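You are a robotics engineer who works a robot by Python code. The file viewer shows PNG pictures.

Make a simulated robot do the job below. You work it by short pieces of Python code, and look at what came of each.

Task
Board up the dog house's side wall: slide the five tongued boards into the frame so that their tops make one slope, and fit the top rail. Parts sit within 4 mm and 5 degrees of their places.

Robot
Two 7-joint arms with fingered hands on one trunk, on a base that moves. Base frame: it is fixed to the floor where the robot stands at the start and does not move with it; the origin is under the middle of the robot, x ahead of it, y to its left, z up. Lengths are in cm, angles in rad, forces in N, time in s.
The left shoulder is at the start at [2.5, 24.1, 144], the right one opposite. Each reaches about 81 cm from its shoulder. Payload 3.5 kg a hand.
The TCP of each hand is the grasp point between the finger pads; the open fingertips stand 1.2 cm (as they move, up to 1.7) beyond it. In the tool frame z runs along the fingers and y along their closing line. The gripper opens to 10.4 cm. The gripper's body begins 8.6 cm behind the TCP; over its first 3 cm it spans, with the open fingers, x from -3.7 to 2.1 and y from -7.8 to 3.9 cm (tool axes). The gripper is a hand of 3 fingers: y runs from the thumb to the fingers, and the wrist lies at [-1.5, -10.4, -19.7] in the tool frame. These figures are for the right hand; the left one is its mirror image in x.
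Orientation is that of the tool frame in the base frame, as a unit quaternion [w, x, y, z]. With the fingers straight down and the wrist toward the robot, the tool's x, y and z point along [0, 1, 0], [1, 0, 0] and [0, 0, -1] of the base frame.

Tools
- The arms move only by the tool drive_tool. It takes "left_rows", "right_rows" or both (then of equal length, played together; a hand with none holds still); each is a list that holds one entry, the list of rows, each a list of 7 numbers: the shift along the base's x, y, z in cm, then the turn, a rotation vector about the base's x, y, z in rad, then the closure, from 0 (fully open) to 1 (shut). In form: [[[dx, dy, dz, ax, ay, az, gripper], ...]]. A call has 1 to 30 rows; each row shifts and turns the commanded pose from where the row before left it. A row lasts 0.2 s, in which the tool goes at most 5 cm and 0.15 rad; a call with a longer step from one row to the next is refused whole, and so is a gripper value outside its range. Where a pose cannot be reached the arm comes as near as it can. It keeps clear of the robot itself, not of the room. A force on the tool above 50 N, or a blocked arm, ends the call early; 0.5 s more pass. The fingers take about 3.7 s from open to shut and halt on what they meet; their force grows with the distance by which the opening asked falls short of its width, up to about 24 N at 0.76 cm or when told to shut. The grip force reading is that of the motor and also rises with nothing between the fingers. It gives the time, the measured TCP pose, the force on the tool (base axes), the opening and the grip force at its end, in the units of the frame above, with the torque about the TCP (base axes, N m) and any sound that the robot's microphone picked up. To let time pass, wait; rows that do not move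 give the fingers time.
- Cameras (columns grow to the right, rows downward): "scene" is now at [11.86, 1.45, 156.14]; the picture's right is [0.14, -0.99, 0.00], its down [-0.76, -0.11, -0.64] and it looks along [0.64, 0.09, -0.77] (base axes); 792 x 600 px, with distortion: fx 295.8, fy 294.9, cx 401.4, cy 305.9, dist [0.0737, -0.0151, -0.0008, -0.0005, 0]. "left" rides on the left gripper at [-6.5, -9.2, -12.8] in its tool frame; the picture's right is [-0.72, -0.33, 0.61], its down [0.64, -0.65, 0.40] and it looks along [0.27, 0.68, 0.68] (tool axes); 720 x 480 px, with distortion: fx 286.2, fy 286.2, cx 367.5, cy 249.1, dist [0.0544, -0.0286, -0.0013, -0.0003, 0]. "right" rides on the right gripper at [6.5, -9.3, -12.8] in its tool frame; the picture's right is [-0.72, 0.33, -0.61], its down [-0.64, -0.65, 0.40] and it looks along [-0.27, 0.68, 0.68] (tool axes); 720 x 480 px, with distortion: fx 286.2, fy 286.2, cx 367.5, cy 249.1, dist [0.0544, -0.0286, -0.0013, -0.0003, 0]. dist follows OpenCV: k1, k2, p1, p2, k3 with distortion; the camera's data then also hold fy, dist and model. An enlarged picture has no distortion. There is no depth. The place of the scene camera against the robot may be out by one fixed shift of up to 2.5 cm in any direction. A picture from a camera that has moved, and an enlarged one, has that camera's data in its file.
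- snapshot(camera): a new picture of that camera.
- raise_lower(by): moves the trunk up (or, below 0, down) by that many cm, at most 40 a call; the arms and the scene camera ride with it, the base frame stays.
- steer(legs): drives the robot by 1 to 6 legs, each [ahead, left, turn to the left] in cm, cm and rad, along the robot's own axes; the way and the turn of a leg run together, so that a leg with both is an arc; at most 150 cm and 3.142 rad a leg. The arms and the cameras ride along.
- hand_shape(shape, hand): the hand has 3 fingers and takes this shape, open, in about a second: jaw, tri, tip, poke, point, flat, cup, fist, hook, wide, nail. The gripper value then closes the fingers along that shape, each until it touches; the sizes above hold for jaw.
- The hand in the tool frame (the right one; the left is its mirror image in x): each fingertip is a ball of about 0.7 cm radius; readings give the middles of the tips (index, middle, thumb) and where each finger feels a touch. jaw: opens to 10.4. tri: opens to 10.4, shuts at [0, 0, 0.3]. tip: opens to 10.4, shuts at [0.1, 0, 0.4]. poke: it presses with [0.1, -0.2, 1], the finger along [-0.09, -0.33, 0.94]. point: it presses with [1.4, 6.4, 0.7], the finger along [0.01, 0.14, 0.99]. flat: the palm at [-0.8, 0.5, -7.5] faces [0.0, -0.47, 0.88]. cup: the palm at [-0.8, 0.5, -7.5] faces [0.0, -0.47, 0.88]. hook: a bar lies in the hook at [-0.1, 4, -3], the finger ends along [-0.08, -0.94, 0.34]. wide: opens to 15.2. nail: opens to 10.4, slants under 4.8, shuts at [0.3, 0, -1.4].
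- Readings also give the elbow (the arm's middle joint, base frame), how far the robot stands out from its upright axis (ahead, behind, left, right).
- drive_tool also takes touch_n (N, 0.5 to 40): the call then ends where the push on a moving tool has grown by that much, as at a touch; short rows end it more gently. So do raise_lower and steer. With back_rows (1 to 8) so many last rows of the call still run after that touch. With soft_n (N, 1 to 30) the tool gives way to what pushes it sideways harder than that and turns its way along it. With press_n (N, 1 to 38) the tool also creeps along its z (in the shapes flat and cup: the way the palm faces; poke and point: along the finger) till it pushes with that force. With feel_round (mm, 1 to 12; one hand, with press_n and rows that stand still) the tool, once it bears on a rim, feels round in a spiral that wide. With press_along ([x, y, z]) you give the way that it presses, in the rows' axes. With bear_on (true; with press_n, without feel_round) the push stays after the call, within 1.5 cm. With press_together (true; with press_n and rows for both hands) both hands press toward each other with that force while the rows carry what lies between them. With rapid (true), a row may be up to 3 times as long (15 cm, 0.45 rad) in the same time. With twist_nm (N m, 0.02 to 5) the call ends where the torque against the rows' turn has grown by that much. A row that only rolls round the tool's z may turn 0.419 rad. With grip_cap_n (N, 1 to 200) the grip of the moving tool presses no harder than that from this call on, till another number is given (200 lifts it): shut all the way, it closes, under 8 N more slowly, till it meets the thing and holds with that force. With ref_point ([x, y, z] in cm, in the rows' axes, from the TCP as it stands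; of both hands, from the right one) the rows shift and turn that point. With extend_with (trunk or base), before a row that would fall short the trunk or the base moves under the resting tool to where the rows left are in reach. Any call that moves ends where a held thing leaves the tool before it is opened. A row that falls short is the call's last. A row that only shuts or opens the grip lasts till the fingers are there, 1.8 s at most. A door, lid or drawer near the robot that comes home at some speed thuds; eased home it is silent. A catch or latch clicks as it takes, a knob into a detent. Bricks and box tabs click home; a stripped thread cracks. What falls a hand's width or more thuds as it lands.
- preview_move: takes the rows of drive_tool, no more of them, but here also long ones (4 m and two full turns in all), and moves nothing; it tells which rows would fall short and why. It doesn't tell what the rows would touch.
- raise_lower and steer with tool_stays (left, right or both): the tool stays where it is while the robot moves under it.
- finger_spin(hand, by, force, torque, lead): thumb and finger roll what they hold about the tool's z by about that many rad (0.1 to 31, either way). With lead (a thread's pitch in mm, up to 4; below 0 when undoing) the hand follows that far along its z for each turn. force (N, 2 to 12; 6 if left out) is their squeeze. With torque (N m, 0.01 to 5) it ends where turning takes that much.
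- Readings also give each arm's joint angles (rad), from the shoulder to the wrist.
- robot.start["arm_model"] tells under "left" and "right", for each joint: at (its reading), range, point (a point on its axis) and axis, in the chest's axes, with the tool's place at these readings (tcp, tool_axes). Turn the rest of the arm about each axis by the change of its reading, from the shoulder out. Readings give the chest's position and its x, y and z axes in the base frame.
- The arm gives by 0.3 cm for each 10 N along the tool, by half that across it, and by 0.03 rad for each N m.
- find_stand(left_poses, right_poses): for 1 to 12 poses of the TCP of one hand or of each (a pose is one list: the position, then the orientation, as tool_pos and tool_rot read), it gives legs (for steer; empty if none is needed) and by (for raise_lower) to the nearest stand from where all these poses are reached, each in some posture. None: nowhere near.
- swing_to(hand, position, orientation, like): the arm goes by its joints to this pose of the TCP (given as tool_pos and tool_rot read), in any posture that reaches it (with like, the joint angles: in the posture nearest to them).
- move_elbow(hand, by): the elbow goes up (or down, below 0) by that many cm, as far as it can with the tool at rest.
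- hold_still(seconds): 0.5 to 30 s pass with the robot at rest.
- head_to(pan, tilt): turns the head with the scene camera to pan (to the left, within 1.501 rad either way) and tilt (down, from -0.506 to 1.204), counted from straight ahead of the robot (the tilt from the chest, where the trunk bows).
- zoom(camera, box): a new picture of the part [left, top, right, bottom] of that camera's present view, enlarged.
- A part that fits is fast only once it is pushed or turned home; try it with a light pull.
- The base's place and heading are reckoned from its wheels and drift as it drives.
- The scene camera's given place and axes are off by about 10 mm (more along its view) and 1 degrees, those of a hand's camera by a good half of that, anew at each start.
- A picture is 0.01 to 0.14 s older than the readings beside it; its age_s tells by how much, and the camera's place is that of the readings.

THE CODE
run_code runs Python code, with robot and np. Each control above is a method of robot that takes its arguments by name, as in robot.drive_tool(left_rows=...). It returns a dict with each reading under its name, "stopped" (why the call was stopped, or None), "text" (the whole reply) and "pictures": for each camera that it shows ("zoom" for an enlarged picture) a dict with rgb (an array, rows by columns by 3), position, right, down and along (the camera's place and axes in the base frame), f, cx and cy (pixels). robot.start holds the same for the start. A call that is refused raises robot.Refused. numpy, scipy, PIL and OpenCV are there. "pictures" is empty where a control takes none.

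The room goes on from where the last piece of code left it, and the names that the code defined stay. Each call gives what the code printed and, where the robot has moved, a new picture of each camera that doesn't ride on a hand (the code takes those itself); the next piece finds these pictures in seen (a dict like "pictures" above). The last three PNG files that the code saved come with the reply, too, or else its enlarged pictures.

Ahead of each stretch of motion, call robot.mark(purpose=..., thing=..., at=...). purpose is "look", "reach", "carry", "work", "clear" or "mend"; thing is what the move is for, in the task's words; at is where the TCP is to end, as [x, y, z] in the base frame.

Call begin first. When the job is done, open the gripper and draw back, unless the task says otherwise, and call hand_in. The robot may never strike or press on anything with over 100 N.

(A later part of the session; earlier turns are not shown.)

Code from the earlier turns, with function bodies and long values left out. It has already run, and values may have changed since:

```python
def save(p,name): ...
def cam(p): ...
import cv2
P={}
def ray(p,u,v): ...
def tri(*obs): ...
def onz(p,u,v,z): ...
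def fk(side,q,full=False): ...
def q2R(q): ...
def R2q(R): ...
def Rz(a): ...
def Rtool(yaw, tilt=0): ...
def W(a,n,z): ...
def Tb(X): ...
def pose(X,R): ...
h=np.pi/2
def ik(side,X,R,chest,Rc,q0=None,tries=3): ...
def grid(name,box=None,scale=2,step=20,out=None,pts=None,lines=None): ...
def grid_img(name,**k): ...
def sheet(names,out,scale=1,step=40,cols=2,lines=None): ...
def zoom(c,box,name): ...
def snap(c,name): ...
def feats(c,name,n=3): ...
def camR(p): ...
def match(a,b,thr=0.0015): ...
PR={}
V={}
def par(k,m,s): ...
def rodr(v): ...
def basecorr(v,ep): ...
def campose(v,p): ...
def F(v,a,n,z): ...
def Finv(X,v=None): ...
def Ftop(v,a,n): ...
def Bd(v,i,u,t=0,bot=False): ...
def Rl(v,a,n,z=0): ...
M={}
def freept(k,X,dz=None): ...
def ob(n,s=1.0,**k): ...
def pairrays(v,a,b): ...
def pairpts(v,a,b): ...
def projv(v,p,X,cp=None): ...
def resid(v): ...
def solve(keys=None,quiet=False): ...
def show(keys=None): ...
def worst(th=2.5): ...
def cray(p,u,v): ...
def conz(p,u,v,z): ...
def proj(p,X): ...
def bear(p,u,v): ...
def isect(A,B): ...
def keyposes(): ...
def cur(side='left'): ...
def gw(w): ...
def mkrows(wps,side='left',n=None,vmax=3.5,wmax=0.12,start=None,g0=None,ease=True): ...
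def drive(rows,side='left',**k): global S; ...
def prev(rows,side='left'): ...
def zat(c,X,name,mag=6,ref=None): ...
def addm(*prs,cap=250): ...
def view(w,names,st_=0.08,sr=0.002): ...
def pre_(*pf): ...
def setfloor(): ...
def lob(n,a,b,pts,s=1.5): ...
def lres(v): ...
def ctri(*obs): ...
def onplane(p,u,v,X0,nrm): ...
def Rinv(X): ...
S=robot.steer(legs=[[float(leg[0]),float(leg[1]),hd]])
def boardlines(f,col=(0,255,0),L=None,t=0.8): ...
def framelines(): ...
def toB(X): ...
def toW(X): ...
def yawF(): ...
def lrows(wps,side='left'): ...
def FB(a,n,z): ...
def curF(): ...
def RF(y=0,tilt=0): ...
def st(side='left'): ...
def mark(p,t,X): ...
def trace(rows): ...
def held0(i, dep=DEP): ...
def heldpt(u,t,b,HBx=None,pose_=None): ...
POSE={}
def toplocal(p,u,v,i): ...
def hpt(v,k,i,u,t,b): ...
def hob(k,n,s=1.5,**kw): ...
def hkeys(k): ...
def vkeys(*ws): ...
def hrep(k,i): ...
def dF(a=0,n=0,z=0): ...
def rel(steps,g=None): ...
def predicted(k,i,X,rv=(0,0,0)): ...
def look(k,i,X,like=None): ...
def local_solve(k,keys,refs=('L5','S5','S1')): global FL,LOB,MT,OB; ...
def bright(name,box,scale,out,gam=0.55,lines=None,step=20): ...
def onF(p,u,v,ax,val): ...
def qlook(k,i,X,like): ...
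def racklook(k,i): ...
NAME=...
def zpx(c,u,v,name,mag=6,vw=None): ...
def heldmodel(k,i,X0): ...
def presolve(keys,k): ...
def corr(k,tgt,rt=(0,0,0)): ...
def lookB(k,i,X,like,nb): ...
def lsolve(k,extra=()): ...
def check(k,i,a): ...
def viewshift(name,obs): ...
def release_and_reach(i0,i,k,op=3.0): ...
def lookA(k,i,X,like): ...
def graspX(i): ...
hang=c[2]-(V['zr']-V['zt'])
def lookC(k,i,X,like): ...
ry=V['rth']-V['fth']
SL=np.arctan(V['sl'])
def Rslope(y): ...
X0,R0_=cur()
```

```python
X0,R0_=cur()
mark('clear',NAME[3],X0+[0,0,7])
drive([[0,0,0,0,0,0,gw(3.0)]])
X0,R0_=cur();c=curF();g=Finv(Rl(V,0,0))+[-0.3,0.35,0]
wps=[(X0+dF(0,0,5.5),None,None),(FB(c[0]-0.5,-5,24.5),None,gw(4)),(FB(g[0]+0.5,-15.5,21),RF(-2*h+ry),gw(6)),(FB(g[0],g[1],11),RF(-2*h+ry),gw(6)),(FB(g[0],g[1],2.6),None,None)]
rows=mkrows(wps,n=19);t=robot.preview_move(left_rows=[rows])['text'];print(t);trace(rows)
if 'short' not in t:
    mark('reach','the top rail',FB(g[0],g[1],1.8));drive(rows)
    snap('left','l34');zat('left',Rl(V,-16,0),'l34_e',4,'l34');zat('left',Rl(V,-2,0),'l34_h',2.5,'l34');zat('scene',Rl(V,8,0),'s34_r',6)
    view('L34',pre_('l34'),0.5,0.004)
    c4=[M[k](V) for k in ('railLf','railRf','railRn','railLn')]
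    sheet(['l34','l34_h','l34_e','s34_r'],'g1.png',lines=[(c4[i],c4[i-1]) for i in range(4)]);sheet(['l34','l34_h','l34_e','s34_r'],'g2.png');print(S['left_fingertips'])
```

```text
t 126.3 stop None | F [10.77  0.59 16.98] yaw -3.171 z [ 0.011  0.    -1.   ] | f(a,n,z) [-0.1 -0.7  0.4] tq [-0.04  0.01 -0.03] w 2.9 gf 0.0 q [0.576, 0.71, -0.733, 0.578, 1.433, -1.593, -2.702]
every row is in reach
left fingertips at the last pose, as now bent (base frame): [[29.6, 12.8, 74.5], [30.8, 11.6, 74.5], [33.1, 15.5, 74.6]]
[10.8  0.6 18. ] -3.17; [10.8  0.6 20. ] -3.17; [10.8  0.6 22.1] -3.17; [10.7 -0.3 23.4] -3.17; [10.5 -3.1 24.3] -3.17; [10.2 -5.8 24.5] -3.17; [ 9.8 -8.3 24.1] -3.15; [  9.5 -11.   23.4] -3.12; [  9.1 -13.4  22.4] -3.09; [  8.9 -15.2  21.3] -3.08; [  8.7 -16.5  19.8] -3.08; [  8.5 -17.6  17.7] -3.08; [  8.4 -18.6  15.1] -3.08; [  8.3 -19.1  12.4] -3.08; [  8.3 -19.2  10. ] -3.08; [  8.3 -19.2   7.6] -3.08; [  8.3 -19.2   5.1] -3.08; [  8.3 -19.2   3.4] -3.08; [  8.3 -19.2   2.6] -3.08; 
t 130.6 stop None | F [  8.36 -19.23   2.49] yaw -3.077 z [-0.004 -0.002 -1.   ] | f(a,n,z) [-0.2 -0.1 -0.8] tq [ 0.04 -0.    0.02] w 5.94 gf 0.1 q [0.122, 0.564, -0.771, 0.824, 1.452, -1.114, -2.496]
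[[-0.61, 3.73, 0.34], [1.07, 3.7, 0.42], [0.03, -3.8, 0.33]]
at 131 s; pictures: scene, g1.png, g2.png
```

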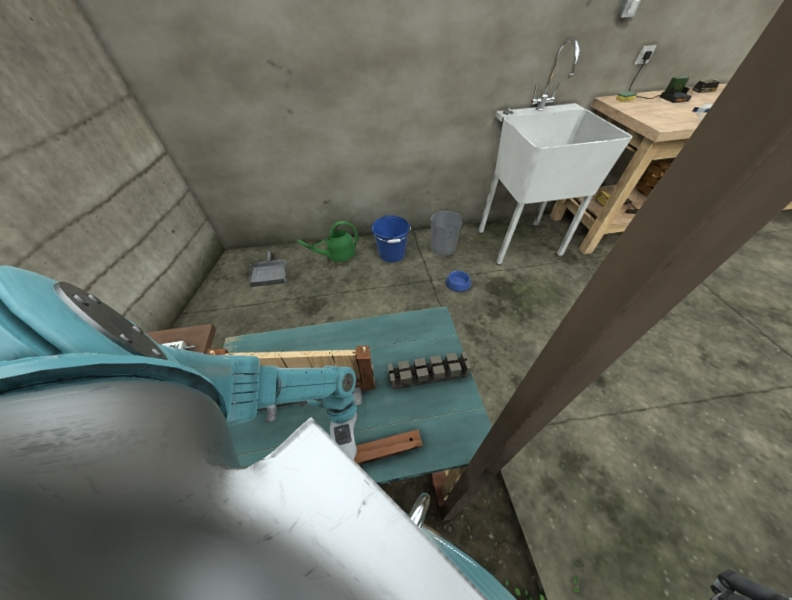

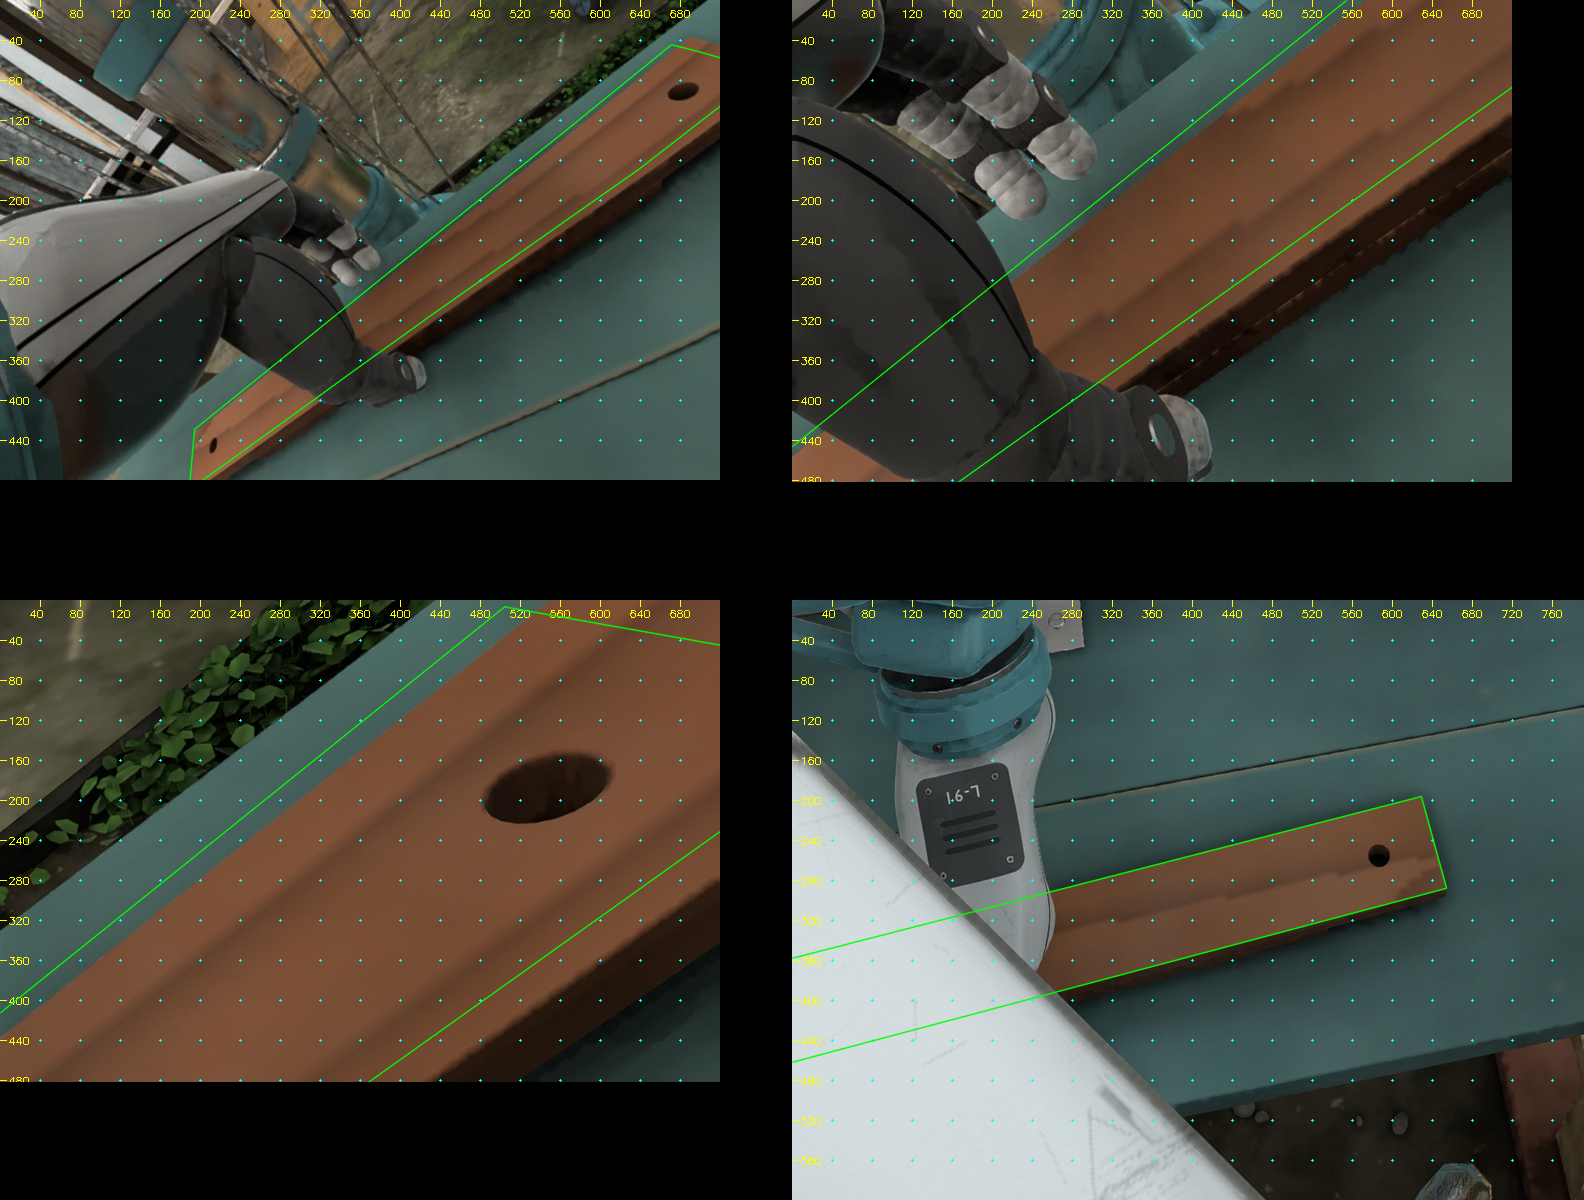

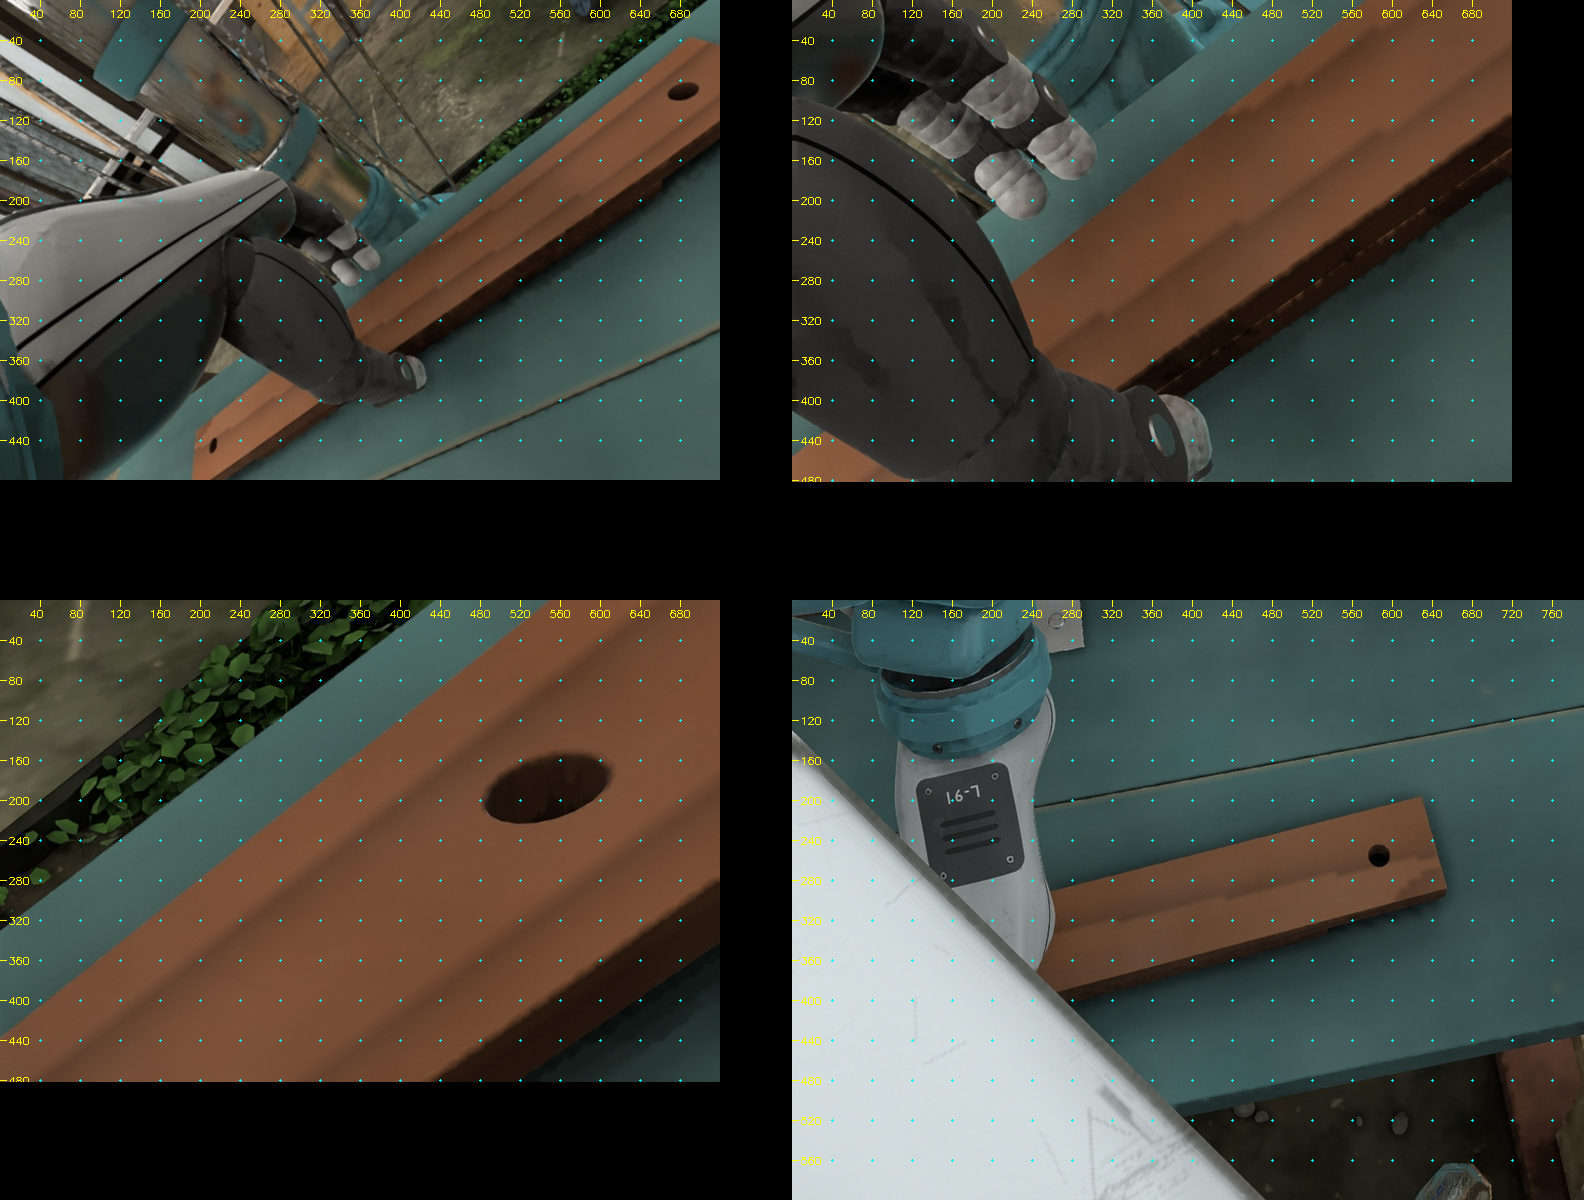

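```python
zpx('left',230,440,'l34_f',6)
grid('l34_f',None,1.5,40,out='g1.png')
ob('l34_e',2,railLh=(548,187));lob('l34_e','railLn','railRn',[(0,438),(548,0)],2);lob('l34_e','railLf','railRf',[(428,480),(719,280)],2)
lob('l34_h','railLn','railRn',[(222,282),(572,0),(0,455)][:2],1.5);lob('l34_h','railLf','railRf',[(326,390),(719,114)],1.5)
def blob(name,u,v,r=60):
    g=cv2.cvtColor(P[name]['rgb'],cv2.COLOR_RGB2GRAY).astype(float);g=cv2.GaussianBlur(g,(0,0),1)
    x0,y0=max(0,int(u-r)),max(0,int(v-r));s=g[y0:int(v+r),x0:int(u+r)];th=(np.median(s)+np.percentile(s,2))/2
    n,lab,stt,cen=cv2.connectedComponentsWithStats((s<th).astype(np.uint8))
    j=min([j for j in range(1,n) if stt[j,4]>40],key=lambda j:np.linalg.norm(cen[j]+[x0,y0]-[u,v]));return tuple(cen[j]+[x0,y0])
o,d=cray('l34',213,445);uv=blob('l34_f',*proj('l34_f',o+d*30)[0],70);print(uv)
ob('l34_f',2,railRh=uv)
presolve(vkeys('L34'),34);local_solve(34,vkeys('L34'));show(vkeys('L34'))
def trueTCP(k):
    X,R=cur();p=P[f'l{k}'];o=p['position'];w=f'L{k}';Rv=rodr([V[f'{w}_r{i}'] for i in range(3)])
    return toW(o+np.array([V[f'{w}_t{i}'] for i in range(3)])+Rv@(X-o))
print('TCP in rail frame',Rinv(trueTCP(34)))
print('hole',[Rinv(conz('l34_e',u,v,V['rz'])).round(2) for u,v in [(482,205),(614,170),(530,223),(566,151)]])
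for k in (18,19,21,30,31):
    p=P[f'l{k}'];w=f'L{k}';o=p['position'];X=POSE[k][0]
    print(k,Finv(toW(o+np.array([V[f'{w}_t{i}'] for i in range(3)])+rodr([V[f'{w}_r{i}'] for i in range(3)])@(X-o)))-[V[f'h{k}t{j}'] for j in range(3)])
```

```text
(np.float64(260.1730081300813), np.float64(274.1691056910569))
cost 3.4540926226611646 18
cost 3.4540926226611646 18
L34_t0 -0.037(0.082), L34_t1 -0.619(0.071), L34_t2 -0.117(0.053), L34_r0 -0.001(0.004), L34_r1 -0.003(0.003), L34_r2 0.002(0.002)
TCP in rail frame [ 0.222 -0.063  0.154]
hole [array([-16.14,  -0.32,   0.  ]), array([-16.88,   0.32,   0.  ]), array([-16.1 ,   0.23,   0.  ]), array([-16.94,  -0.22,   0.  ])]
18 [-0.094 -0.321 -1.916]
19 [-0.206 -0.168 -2.033]
21 [-0.172 -0.152 -1.943]
30 [-0.003 -0.064 -2.086]
31 [-0.082 -0.035 -2.079]
at 131 s; pictures: g1.png
```

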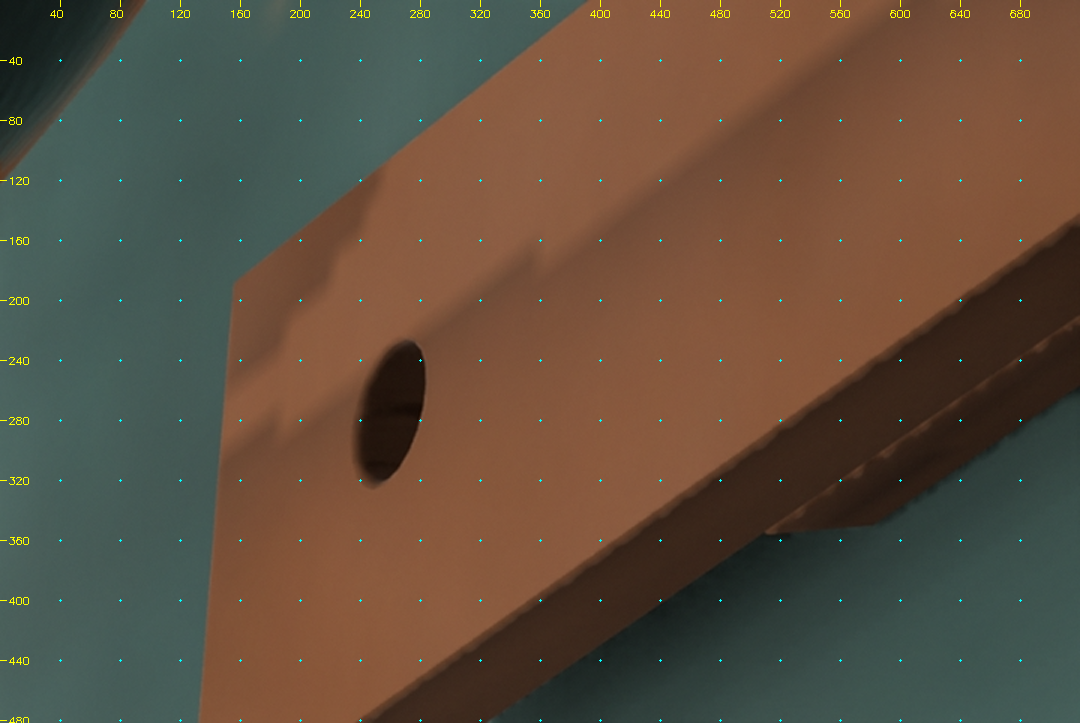

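```python
drive(rel([(-0.3,0.03,-0.55,None,1)],gw(5.2))+[[0,0,0,0,0,0,1.0]],grip_cap_n=12);print(S['left_fingertips'])
mN=np.array([np.sin(SL),0,np.cos(SL)]);mA=np.array([np.cos(SL),0,-np.sin(SL)])
a0=(V['daR']-V['daL'])/2;SEAT=np.array([a0,0,V['H']-V['sl']*a0])
OFF=np.array([0.33,-0.5,0.05])
c=curF();hov=SEAT+3.6*mN-OFF
wps=[(FB(c[0],c[1],c[2]+6),None,1),(FB(c[0]-3,c[1]+2.5,19),rodr(dF(0,0.12,0))@RF(-2*h+ry/2),1),(FB(hov[0]+1.2,-9,hov[2]+1.8),Rslope(-2*h),1),(FB(*(hov+2*mN+[0,-2,0])),Rslope(-2*h),1),(FB(*hov),Rslope(-2*h),1)]
rows=mkrows(wps,n=20);t=robot.preview_move(left_rows=[rows])['text'];print(t);trace(rows)
snap('left','l35');zat('scene',Rl(V,8,0),'s35_r',6);sheet(['l35','s35_r'],'g1.png',step=0)
```

```text
t 132.4 stop None | F [  8.01 -19.31   2.18] yaw -3.077 z [-0.003  0.001 -1.   ] | f(a,n,z) [-1.   0.9  0.4] tq [-0.05 -0.01 -0.03] w 3.48 gf 11.9 q [0.131, 0.546, -0.768, 0.775, 1.457, -1.11, -2.531]
    left_touch [[-0.57, 1.95, 0.48], [1.13, 2.03, 0.38], [-0.01, -1.94, 0.25]]
[[-0.57, 2.41, 0.41], [1.09, 2.56, 0.36], [-0.01, -2.64, 0.34]]
every row is in reach
left fingertips at the last pose, as now bent (base frame): [[38.9, 31.9, 97.6], [39.9, 30.6, 97.2], [43.0, 34.8, 97.5]]
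[  8.  -19.3   2.9] -3.08; [  8.  -19.3   4.4] -3.08; [  8.  -19.3   6.6] -3.08; [  8.  -19.3   8.8] -3.08; [  7.7 -19.1  11. ] -3.08; [  7.2 -18.6  13.2] -3.09; [  6.5 -18.1  15.3] -3.10; [  5.7 -17.4  17.3] -3.10; [  4.9 -16.7  19.2] -3.11; [  4.2 -15.8  21.1] -3.12; [  3.6 -14.5  23.2] -3.13; [  2.9 -13.   25.1] -3.13; [  2.3 -11.3  26.6] -3.14; [ 1.8 -9.6 27.4] -3.14; [ 1.3 -7.7 27.5] -3.14; [ 1.2 -5.3 27.6] -3.14; [ 1.1 -3.  27.6] -3.14; [ 0.8 -1.  27.5] -3.14; [ 0.5  0.  26.3] -3.14; [ 0.4  0.5 25.7] -3.14;
at 132 s; pictures: scene, g1.png
```

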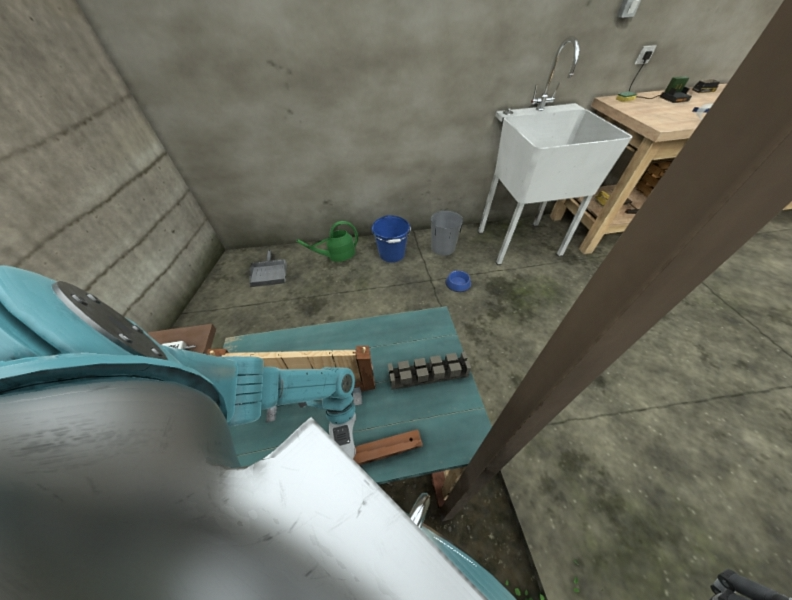

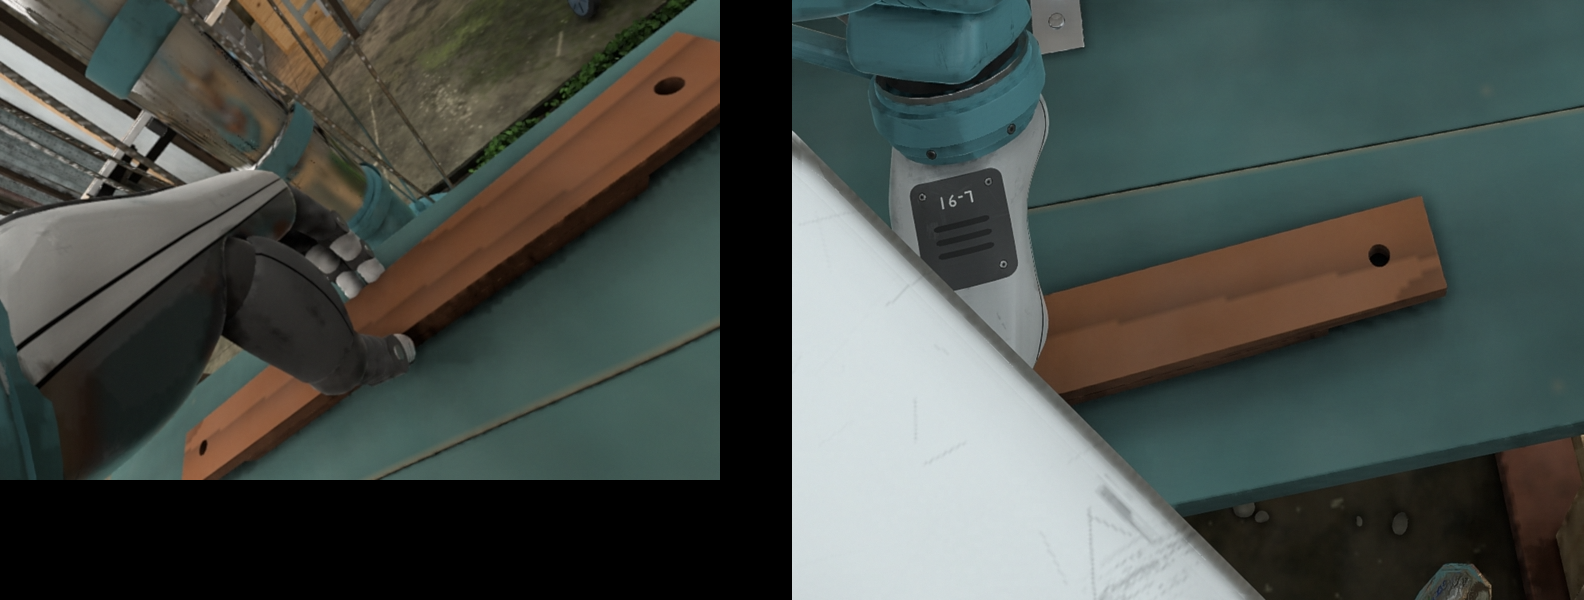

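```python
hov=SEAT+4.8*mN-OFF
wps=[(FB(c[0],c[1],c[2]+6),None,1),(FB(c[0]-3,c[1]+2.5,19),rodr(dF(0,0.12,0))@RF(-2*h+ry/2),1),(FB(hov[0]+1.0,-9,hov[2]+1.2),Rslope(-2*h),1),(FB(*(hov+1.3*mN+[0,-2.5,0])),Rslope(-2*h),1),(FB(*hov),Rslope(-2*h),1)]
rows=mkrows(wps,n=21)
mark('carry','the top rail',FB(*(SEAT+mN-OFF)));drive(rows)
RS=rodr([0,SL,0])
def rpt(v,k,a,n,z):
    d=rodr([v[f'h{k}r{j}'] for j in range(3)])@np.array([a,n,z])+[v[f'h{k}t{j}'] for j in range(3)]
    return F(v,*(SEAT+RS@d))
def Sinv(X): return RS.T@(Finv(X)-SEAT)
def railmodel(k,z):
    for j in range(3): par(f'h{k}t{j}',(0,0,z)[j],1.0);par(f'h{k}r{j}',0,0.1)
    for s,S_ in ((1,'R'),(-1,'L')):
        M[f'h{k}{S_}h']=lambda v,s=s:rpt(v,k,s*v['rh'],0,0)
        for n,N in ((1,'f'),(-1,'n')):
            M[f'h{k}{S_}{N}']=lambda v,s=s,n=n:rpt(v,k,s*v['rL'],n*v['rw']/2,0)
            M[f'h{k}{S_}{N}b']=lambda v,s=s,n=n:rpt(v,k,s*v['rL'],n*v['rw']/2,-1.2)
def raillines(k):
    c=[M[f'h{k}{a}'](V) for a in ('Lf','Rf','Rn','Ln')];return [(c[i],c[i-1],(255,0,0)) for i in range(4)]
def lookR(k,z,like):
    railmodel(k,z);r=f'l{k}';snap('left',r);view(f'L{k}',[r],0.4,0.005)
    for a,b in zip(vkeys(f'L{k}'),vkeys(like)): V[a]=V[b];PR[a]=(V[b],0.3 if '_t' in a else 0.003)
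    zpx('left',650,90,r+'_e',4);zpx('left',240,440,r+'_f',5);zat('left',M['k7'](V),r+'_k',5,r);zat('left',Ftop(V,-13,1),r+'_p',3,r);zat('left',F(V,10,2,3),r+'_r',4,r)
    zat('scene',Ftop(V,-12,0)+[0,0,2],f's{k}_L',6);zat('scene',Ftop(V,12,0)-[0,0,2],f's{k}_R',6)
    for n in pre_(r): P[n]['vw']=f'L{k}'
    view(f'S{k}',pre_(f's{k}'),0.05,0.001);POSE[k]=cur()
    return framelines()+raillines(k)
LN=lookR(36,5.0,'L19')
sheet(['l36_e','l36_f','l36_k','l36_p','l36_r','l36'],'g1.png');sheet(['s36_L','s36_R'],'g2.png');sheet(['s36_L','s36_R','l36'],'g3.png',lines=LN)
```

```text
t 137.1 stop None | F [ 0.78  0.5  26.81] yaw -3.137 z [-0.244 -0.006 -0.97 ] | f(a,n,z) [-0.3  0.4 -1.1] tq [-0.01  0.01  0.  ] w 3.45 gf 11.7 q [0.339, 1.1, -0.66, 1.162, 1.539, -1.768, -2.323]
    left_touch [[-0.63, 1.98, 0.39], [1.28, 1.89, 0.52], [0.09, -2.13, 0.3]]
at 137 s; pictures: scene, g1.png, g2.png, g3.png
```

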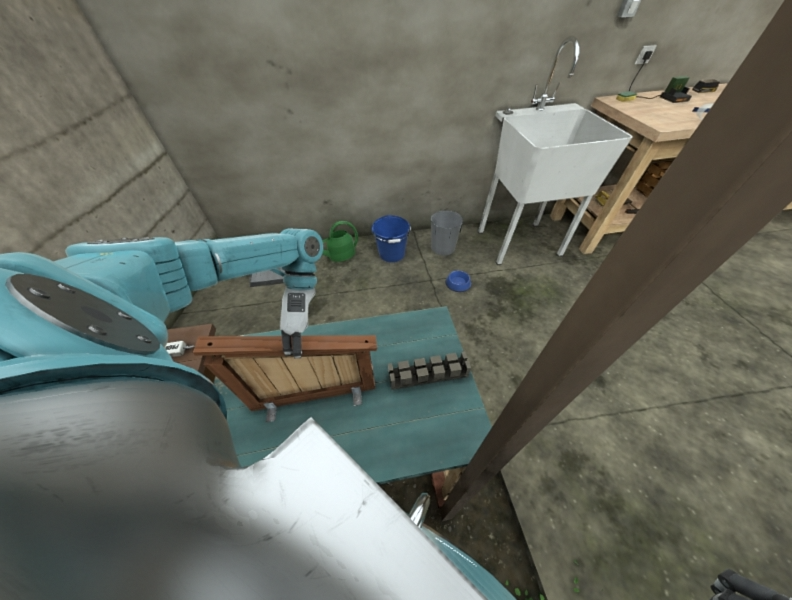

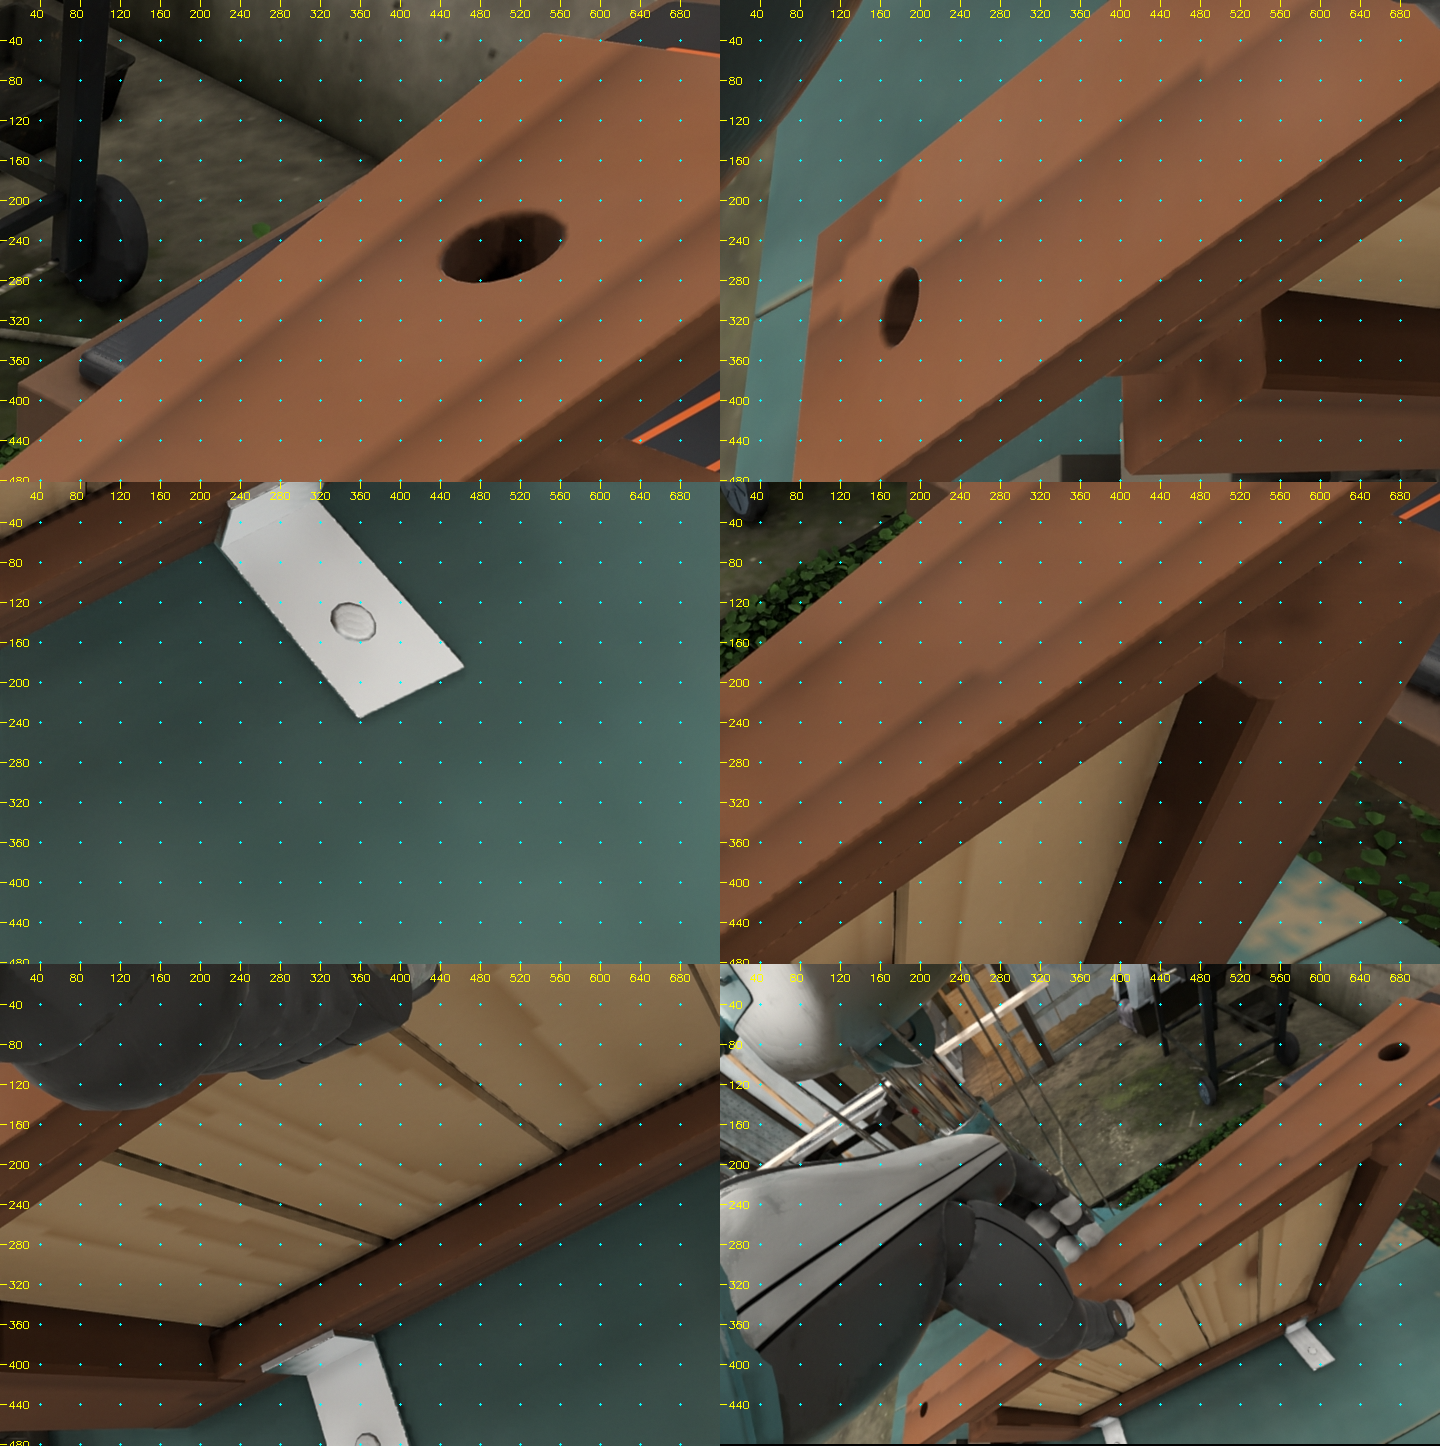

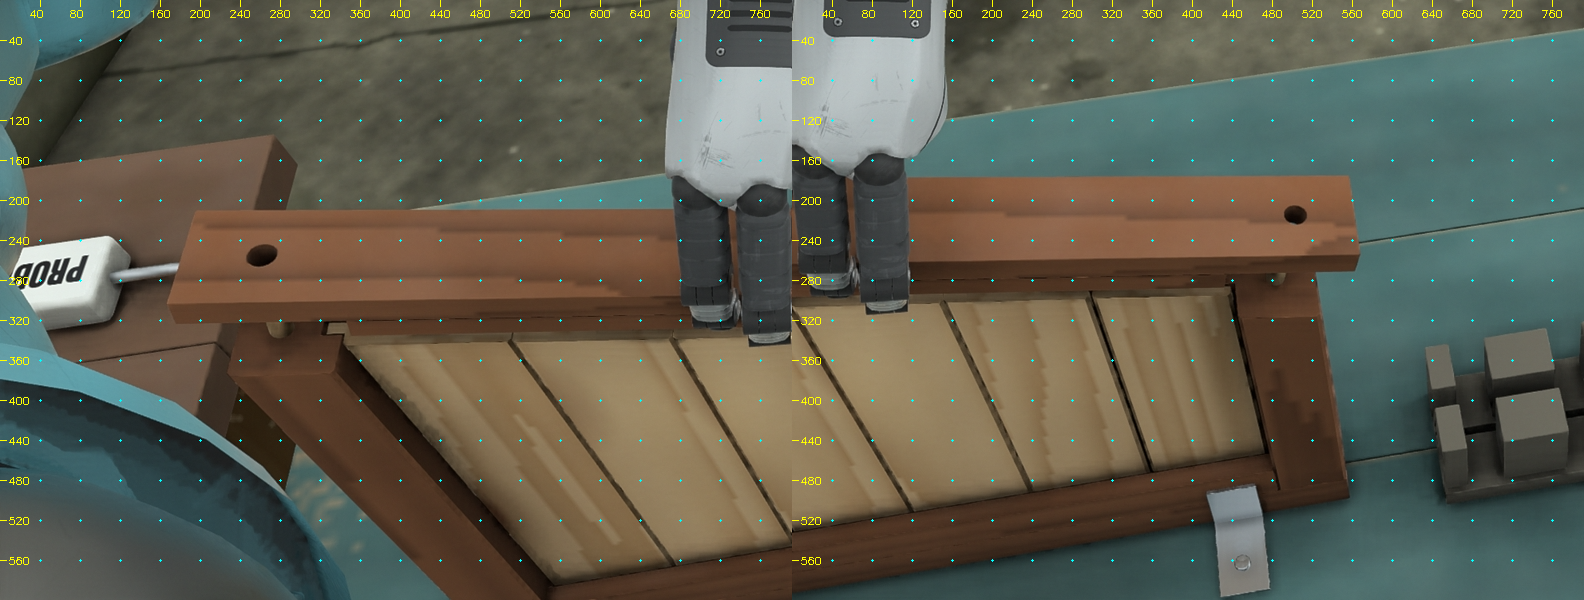

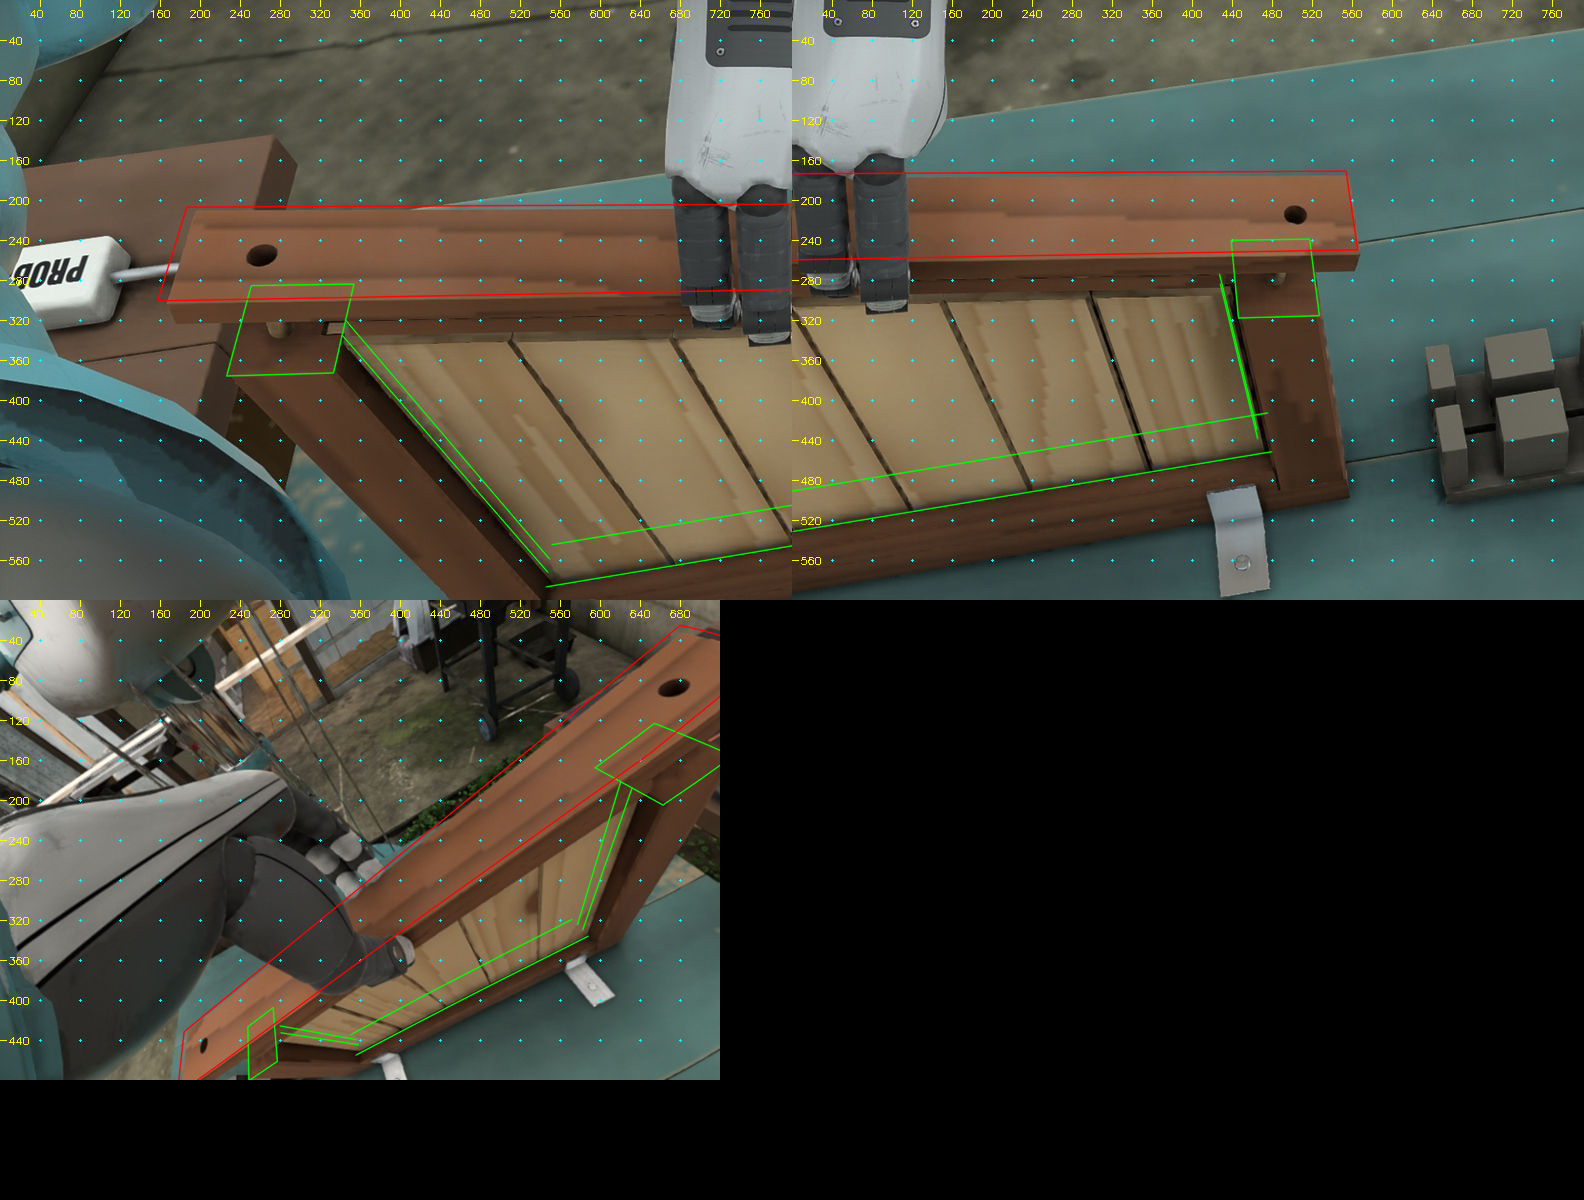

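```python
for nm,(u,v) in dict(l36_e=(504,247),l36_f=(180,307),s36_L=(262,255),s36_R=(503.5,214.5)).items():
    try: print(nm,np.round(blob(nm,u,v,60 if nm[0]=='l' else 25),1))
    except Exception as e: print(nm,e)
sheet(['l36_e','l36_f','s36_L','s36_R'],'/tmp/sh.png',lines=framelines()+raillines(36))
```

```text
l36_e [502.  247.9]
l36_f [180.1 306.5]
s36_L [261.5 255.5]
s36_R [503.  214.5]
at 137 s; pictures: sh.png
```

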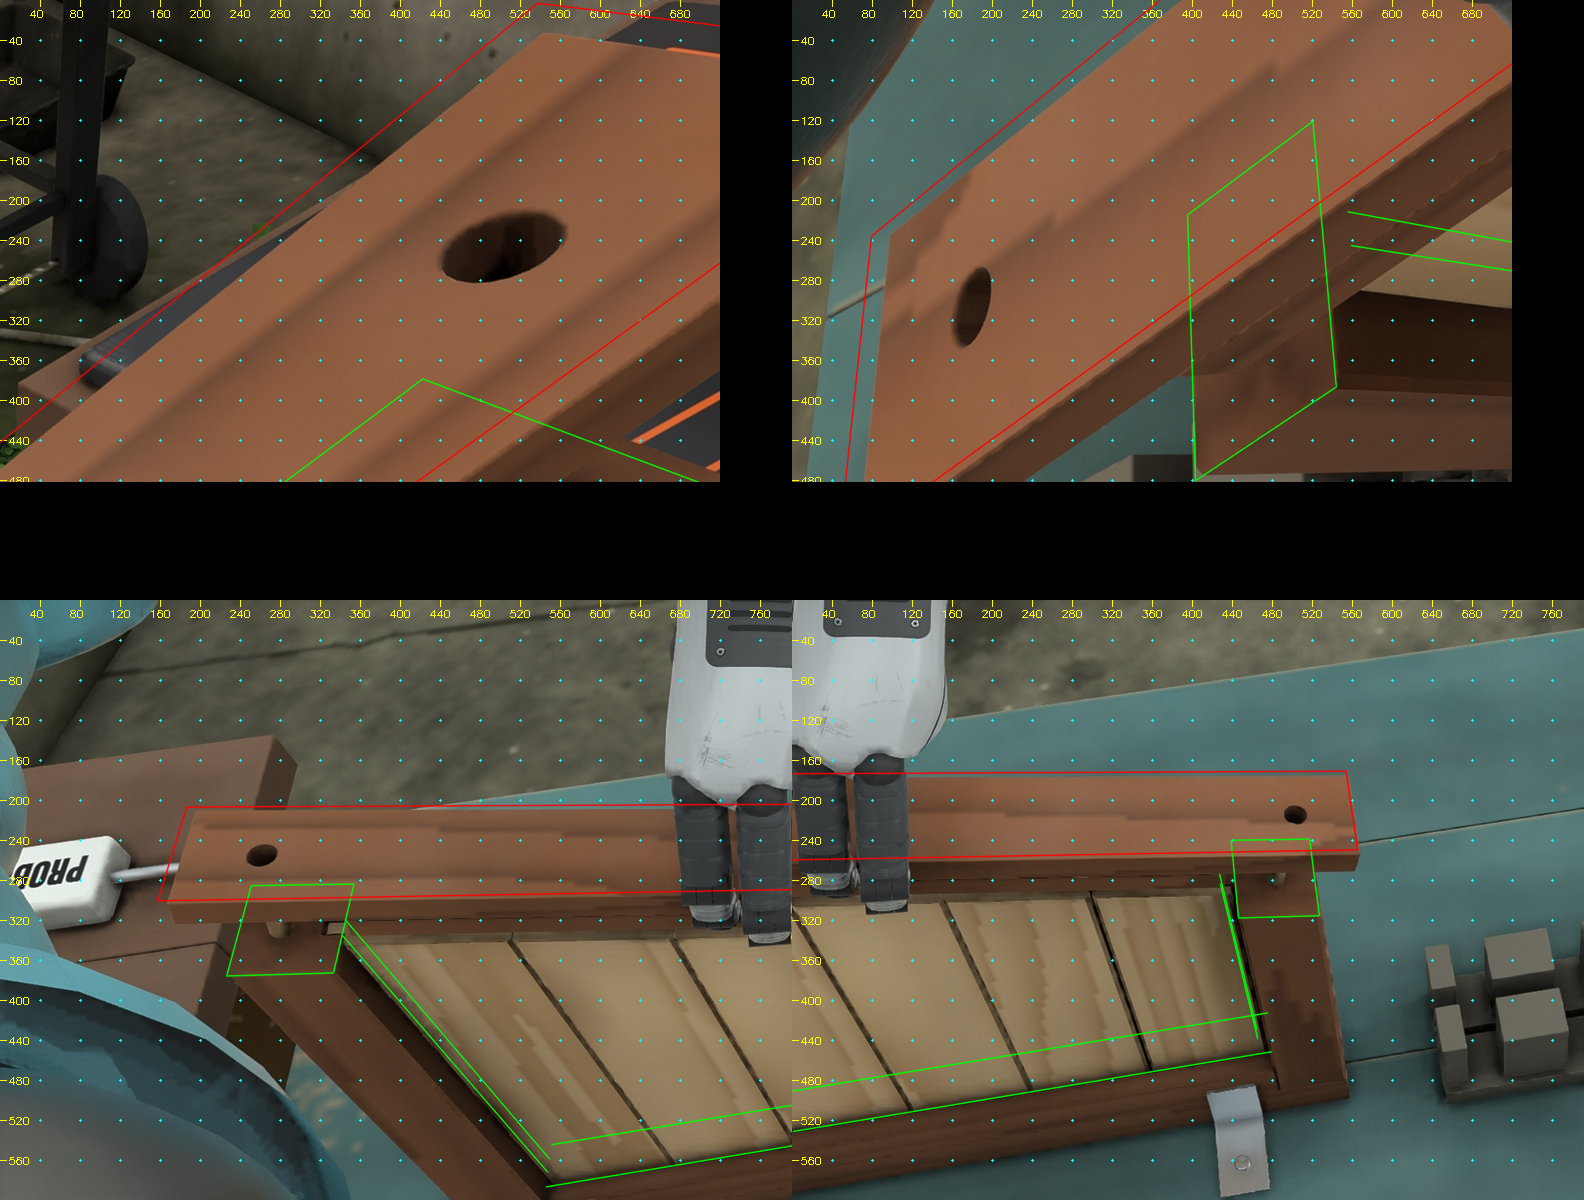

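```python
hob(36,'l36_e',2,Lh=(502.5,247.5),Ln=(544,32));lob('l36_e','h36Ln','h36Rn',[(0,470)],2);lob('l36_e','h36Lf','h36Rf',[(462,480),(719,310)],2.5)
hob(36,'l36_f',1.5,Rh=(180,306.5),Rn=(99,237));lob('l36_f','h36Ln','h36Rn',[(383,0)],2);lob('l36_f','h36Lf','h36Rf',[(719,82),(170,478)],2.5)
ob('l36_f',3,Rif=(547,388),Rof=(405,475));ob('l36_k',1.0,k7=(360,236),k8=(464,185));ob('l36_p',2,Lif=(545,222))
hob(36,'s36_L',1,Lh=(261.5,255.5));hob(36,'s36_L',1.5,Lf=(196,211),Ln=(167,304));ob('s36_L',1.5,Lon=(228,376),Lin=(333,373))
hob(36,'s36_R',1,Rh=(503,214.5));hob(36,'s36_R',1.5,Rf=(557,176),Rn=(568,254));ob('s36_R',1.5,k1=(478,588),k2=(429,597),Rbase=(557,497))
lsolve(36);show(hkeys(36))
for s in 'LR': print(s,np.round(Sinv(M[f'h36{s}h'](V)),2),np.round(Sinv(M[s+'d'](V)),2))
sheet(['l36_e','l36_f','s36_L','s36_R','l36_p','l36'],'/tmp/sh.png',lines=framelines()+raillines(36))
```

```text
cost 10.366349057536585 64
cost 10.366349048361084 64
h36t0 0.148(0.026), h36t1 0.048(0.022), h36t2 4.652(0.030), h36r0 -0.004(0.009), h36r1 -0.002(0.001), h36r2 -0.004(0.001)
L [-16.38   0.11   4.63] [-16.52  -0.     1.89]
R [16.67 -0.01  4.68] [16.52  0.    1.89]
at 137 s; pictures: sh.png
```

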